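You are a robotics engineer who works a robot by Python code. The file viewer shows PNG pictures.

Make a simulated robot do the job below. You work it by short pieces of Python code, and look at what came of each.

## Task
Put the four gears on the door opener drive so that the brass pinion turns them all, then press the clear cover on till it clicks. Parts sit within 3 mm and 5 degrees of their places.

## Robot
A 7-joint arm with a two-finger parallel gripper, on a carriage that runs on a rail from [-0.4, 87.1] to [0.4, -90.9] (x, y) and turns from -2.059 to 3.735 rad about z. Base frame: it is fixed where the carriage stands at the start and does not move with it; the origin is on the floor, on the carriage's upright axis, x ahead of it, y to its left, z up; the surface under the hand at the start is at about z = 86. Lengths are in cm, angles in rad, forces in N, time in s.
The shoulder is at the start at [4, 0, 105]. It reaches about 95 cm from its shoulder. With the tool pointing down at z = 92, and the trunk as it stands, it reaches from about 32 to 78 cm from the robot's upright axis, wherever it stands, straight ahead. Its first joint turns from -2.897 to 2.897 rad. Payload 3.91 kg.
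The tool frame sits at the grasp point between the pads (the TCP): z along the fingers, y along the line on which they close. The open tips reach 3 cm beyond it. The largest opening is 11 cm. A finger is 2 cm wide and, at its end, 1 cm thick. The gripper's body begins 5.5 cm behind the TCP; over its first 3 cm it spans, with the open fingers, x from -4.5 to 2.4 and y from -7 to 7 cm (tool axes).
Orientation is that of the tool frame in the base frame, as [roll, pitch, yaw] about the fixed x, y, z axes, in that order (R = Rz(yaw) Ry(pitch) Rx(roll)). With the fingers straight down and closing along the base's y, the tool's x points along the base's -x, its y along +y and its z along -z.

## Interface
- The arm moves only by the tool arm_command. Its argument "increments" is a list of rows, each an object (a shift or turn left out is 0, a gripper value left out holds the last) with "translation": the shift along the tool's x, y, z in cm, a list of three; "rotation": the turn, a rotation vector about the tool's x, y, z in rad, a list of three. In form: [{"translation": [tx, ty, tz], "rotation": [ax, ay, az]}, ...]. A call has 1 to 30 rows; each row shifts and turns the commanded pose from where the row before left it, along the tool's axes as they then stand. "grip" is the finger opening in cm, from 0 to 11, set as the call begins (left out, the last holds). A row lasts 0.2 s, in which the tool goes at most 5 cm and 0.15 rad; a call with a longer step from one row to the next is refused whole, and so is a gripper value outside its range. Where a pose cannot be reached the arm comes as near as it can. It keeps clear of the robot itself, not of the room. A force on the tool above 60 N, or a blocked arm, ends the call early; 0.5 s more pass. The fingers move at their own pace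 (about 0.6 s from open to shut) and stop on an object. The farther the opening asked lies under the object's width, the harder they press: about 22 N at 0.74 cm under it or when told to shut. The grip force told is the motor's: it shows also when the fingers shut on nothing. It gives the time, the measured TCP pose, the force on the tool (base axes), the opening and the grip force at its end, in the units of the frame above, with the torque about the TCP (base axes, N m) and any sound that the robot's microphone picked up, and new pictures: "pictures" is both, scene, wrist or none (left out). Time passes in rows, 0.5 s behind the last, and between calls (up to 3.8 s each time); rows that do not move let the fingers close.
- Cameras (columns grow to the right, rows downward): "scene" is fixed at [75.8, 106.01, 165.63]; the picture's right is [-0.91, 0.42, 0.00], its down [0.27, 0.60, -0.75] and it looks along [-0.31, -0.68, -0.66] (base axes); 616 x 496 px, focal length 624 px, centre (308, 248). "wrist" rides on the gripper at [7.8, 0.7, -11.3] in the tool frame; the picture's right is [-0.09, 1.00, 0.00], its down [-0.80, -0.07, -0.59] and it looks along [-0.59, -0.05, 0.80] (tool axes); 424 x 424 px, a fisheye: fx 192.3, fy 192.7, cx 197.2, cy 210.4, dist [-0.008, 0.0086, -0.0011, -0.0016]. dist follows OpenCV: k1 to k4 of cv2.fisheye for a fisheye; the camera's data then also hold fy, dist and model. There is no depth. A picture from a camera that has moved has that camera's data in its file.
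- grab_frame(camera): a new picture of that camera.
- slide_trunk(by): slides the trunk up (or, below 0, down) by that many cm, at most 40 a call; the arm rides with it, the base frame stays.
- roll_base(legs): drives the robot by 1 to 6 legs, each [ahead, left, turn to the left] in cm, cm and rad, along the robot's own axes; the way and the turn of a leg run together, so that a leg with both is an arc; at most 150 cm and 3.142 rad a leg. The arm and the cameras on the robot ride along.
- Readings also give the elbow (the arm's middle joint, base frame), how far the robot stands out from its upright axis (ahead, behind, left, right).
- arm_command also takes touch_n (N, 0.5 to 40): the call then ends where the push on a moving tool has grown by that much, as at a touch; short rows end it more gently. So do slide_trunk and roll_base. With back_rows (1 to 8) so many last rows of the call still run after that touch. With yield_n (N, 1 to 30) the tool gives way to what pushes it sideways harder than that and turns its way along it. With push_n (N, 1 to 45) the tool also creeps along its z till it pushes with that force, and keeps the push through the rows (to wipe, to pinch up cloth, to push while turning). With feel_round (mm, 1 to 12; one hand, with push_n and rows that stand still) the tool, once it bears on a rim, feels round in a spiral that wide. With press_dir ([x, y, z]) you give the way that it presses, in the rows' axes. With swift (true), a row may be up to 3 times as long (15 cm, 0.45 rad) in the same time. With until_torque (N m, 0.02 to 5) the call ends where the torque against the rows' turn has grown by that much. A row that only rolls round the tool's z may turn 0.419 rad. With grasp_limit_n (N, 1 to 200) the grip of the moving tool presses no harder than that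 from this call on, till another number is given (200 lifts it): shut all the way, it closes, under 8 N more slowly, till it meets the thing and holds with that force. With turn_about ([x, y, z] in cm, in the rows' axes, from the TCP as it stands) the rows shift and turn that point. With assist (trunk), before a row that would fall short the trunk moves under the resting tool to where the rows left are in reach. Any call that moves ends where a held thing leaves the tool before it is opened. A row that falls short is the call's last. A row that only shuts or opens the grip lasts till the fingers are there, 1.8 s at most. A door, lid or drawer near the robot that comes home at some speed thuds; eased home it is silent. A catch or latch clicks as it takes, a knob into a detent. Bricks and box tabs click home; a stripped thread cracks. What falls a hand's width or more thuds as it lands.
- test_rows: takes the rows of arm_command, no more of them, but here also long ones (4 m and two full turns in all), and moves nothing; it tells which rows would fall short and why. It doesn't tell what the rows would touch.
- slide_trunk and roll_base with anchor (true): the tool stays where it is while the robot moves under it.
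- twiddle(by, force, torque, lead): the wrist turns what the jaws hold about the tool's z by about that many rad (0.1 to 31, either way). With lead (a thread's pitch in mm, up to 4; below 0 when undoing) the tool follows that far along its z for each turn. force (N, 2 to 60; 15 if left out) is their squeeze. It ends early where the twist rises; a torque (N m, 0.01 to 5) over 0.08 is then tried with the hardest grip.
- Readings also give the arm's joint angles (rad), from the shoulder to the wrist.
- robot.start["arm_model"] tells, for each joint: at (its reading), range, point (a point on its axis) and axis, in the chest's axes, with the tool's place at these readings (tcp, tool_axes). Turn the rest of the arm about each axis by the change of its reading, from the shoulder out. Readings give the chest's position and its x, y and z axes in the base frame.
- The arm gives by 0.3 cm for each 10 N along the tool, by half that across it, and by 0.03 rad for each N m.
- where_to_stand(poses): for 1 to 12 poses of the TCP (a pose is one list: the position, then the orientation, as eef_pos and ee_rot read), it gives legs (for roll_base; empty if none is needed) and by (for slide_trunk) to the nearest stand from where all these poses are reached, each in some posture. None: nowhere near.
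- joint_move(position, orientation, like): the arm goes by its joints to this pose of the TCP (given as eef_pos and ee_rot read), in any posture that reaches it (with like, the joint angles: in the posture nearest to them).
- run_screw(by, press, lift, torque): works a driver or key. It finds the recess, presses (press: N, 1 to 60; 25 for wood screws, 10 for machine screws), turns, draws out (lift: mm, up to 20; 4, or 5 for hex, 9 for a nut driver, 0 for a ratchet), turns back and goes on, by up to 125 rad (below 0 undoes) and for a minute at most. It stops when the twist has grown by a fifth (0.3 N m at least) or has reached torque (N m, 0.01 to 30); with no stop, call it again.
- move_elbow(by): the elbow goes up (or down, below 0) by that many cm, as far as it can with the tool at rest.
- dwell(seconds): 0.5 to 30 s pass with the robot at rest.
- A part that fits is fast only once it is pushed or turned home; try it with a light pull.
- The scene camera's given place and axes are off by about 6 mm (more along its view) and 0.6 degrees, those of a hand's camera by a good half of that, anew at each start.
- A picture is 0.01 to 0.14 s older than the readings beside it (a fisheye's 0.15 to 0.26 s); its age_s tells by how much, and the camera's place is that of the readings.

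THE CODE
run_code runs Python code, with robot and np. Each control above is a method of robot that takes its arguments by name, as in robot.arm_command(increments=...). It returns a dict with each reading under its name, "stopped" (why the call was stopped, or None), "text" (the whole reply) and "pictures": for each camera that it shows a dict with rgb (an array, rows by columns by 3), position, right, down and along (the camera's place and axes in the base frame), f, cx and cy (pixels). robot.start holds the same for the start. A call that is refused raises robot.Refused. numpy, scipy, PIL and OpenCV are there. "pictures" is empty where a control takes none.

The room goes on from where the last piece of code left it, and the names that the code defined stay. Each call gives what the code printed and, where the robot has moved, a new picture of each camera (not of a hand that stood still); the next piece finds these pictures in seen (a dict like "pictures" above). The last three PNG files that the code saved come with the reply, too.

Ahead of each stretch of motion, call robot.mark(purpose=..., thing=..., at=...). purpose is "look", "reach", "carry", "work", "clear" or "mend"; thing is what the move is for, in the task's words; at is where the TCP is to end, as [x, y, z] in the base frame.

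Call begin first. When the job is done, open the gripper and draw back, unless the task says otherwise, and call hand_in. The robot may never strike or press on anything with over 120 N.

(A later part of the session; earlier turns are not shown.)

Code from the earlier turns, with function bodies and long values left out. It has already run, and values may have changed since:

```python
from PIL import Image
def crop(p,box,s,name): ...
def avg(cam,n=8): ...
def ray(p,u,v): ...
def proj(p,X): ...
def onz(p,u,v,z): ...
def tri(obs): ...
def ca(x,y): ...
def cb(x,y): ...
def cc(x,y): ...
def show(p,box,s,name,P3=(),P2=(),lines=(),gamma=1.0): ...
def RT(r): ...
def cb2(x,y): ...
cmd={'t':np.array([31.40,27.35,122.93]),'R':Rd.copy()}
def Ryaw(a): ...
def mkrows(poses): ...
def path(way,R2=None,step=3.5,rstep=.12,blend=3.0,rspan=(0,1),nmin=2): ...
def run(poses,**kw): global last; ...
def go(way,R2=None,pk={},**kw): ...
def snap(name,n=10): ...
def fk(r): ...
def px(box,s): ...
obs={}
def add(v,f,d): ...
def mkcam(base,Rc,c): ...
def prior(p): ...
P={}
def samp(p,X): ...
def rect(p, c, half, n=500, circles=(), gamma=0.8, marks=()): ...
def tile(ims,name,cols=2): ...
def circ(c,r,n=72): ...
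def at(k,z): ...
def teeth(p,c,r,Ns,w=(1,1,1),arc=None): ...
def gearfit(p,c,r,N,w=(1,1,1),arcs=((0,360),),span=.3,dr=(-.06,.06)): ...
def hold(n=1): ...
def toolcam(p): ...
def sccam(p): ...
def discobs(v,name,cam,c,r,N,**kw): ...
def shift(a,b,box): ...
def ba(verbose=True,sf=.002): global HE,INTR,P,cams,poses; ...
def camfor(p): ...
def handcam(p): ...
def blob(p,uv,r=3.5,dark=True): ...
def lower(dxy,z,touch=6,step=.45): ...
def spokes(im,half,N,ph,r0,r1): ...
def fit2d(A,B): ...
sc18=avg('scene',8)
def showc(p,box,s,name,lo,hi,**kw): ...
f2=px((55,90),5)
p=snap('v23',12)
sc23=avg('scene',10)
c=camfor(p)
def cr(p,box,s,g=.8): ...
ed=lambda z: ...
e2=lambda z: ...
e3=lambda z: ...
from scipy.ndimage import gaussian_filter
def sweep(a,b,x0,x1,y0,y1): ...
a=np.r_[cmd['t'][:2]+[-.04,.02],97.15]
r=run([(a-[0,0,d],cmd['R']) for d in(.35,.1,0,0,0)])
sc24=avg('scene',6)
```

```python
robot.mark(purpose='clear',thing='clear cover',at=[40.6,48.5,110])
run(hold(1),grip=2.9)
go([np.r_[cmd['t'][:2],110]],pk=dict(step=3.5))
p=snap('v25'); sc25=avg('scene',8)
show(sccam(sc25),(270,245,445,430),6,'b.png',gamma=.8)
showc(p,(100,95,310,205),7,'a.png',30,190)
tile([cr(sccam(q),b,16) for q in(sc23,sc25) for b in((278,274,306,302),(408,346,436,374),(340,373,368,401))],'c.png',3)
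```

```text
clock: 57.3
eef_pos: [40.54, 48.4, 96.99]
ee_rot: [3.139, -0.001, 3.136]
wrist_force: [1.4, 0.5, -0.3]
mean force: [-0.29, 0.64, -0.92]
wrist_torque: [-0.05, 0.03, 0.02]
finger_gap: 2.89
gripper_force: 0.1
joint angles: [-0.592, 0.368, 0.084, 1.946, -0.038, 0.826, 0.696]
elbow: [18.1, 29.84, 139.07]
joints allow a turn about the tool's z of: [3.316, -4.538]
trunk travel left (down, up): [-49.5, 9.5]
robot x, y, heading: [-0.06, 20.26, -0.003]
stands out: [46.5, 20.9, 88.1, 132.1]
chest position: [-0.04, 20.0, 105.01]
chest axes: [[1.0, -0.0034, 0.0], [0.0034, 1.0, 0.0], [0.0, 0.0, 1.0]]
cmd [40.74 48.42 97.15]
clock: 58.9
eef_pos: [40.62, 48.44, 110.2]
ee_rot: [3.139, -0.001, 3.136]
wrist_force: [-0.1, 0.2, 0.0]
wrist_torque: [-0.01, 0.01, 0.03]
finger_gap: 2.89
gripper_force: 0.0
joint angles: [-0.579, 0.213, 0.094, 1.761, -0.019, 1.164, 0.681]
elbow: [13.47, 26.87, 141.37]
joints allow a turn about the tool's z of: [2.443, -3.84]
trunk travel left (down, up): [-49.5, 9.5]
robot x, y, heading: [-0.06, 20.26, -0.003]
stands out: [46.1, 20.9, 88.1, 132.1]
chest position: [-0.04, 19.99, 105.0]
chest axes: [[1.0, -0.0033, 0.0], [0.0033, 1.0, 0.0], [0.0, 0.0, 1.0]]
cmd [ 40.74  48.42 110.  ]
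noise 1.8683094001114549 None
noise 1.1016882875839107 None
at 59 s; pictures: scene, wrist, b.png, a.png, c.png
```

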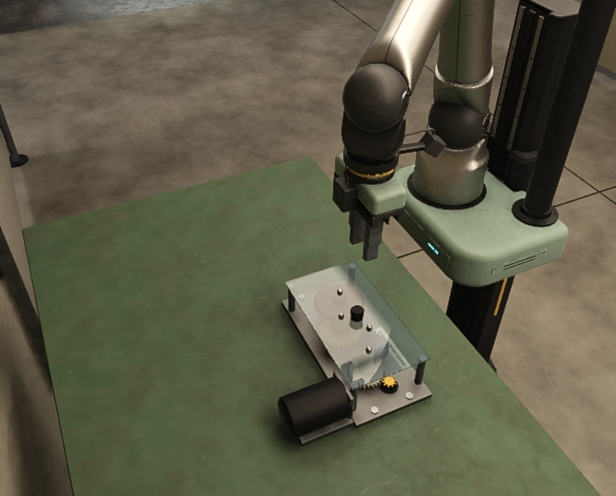

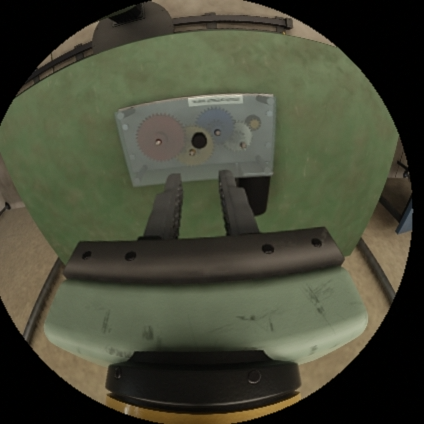

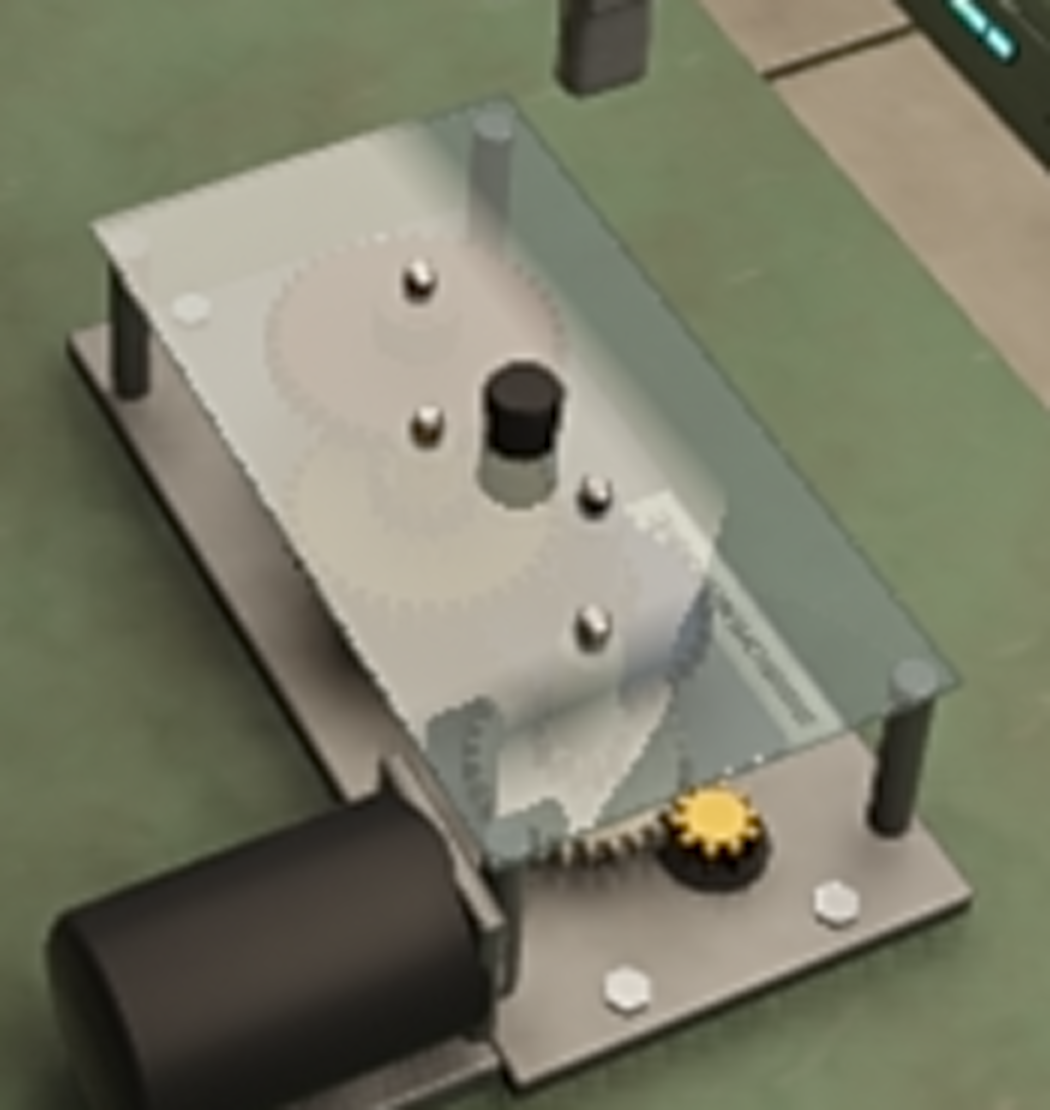

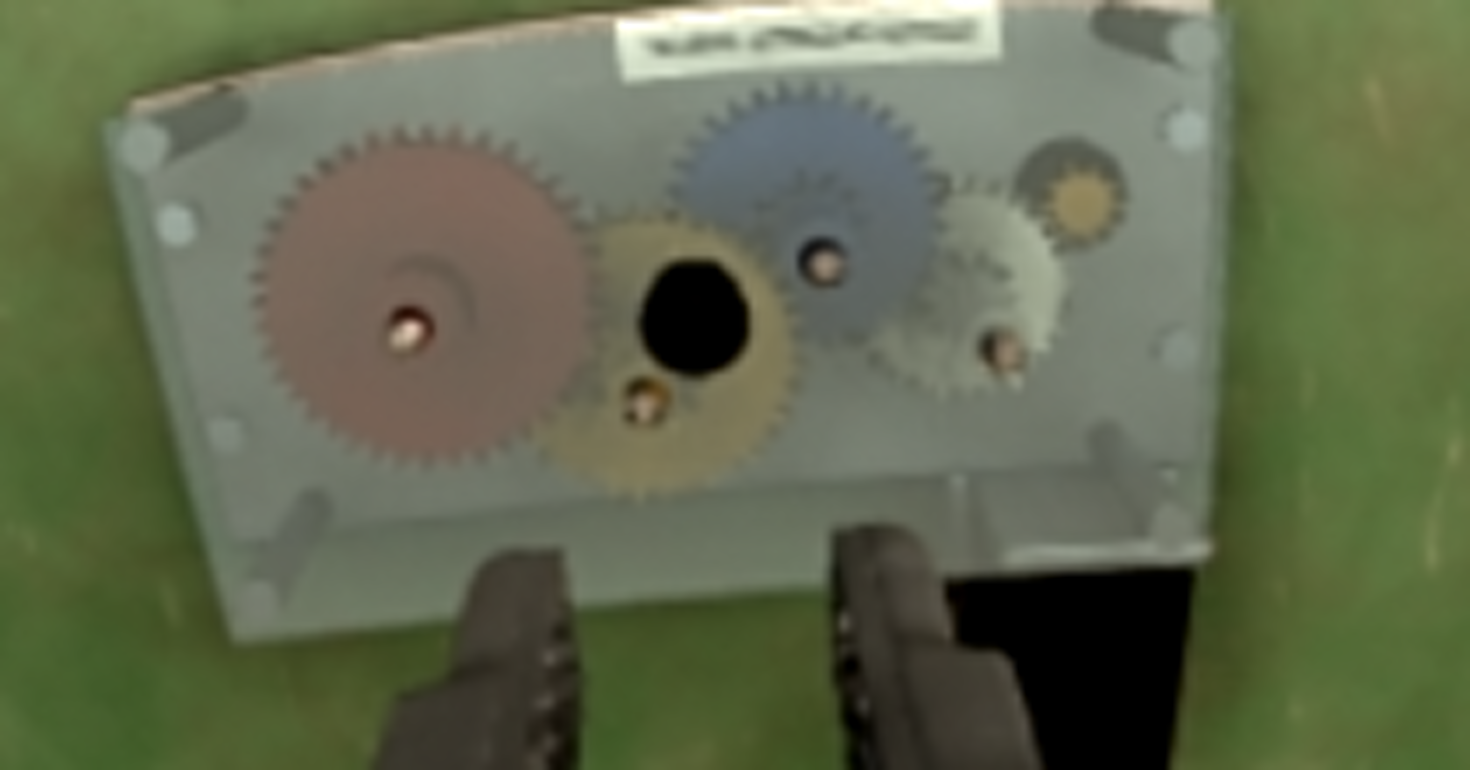

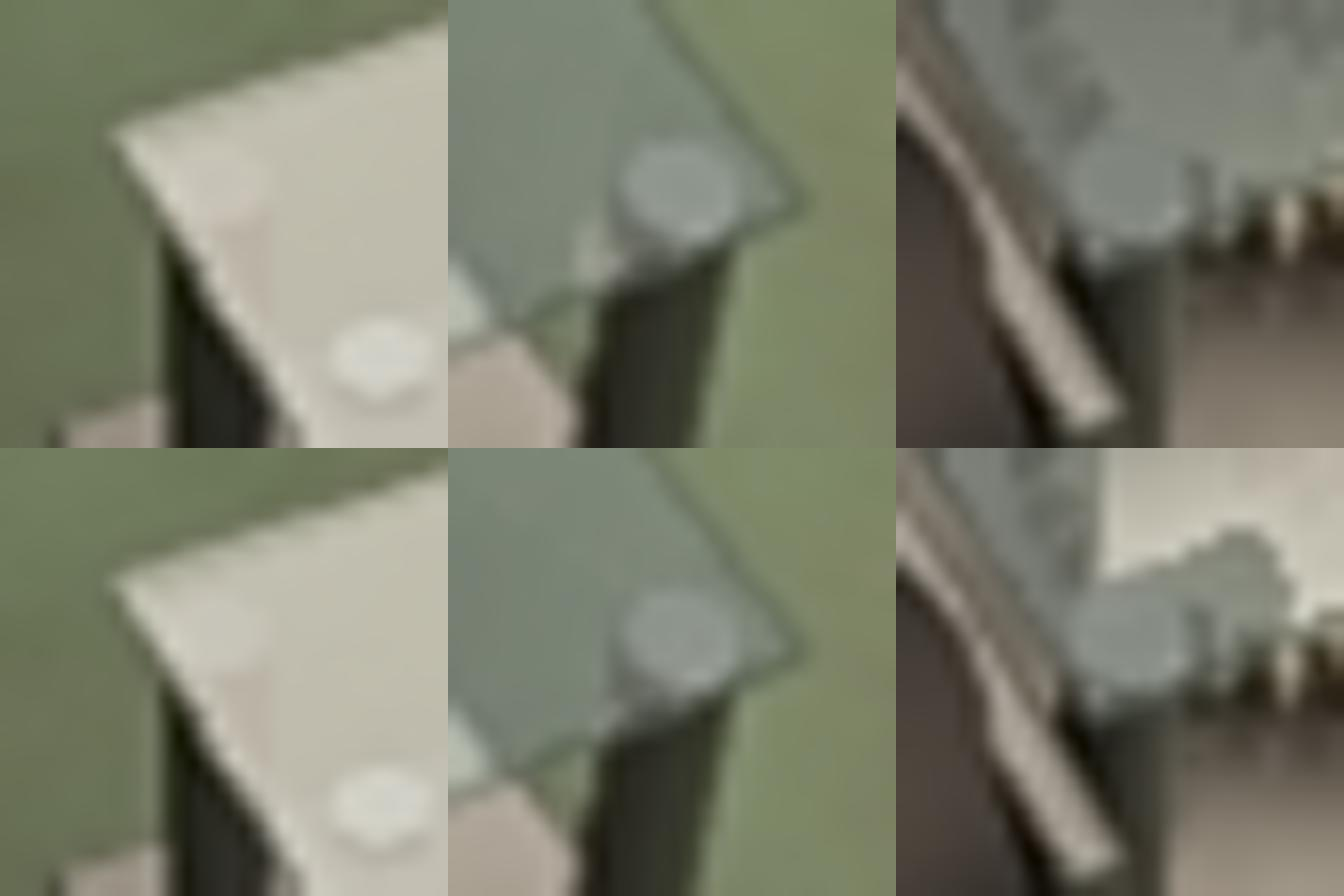

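Request:
hand_in()

```text
Handed in.
```

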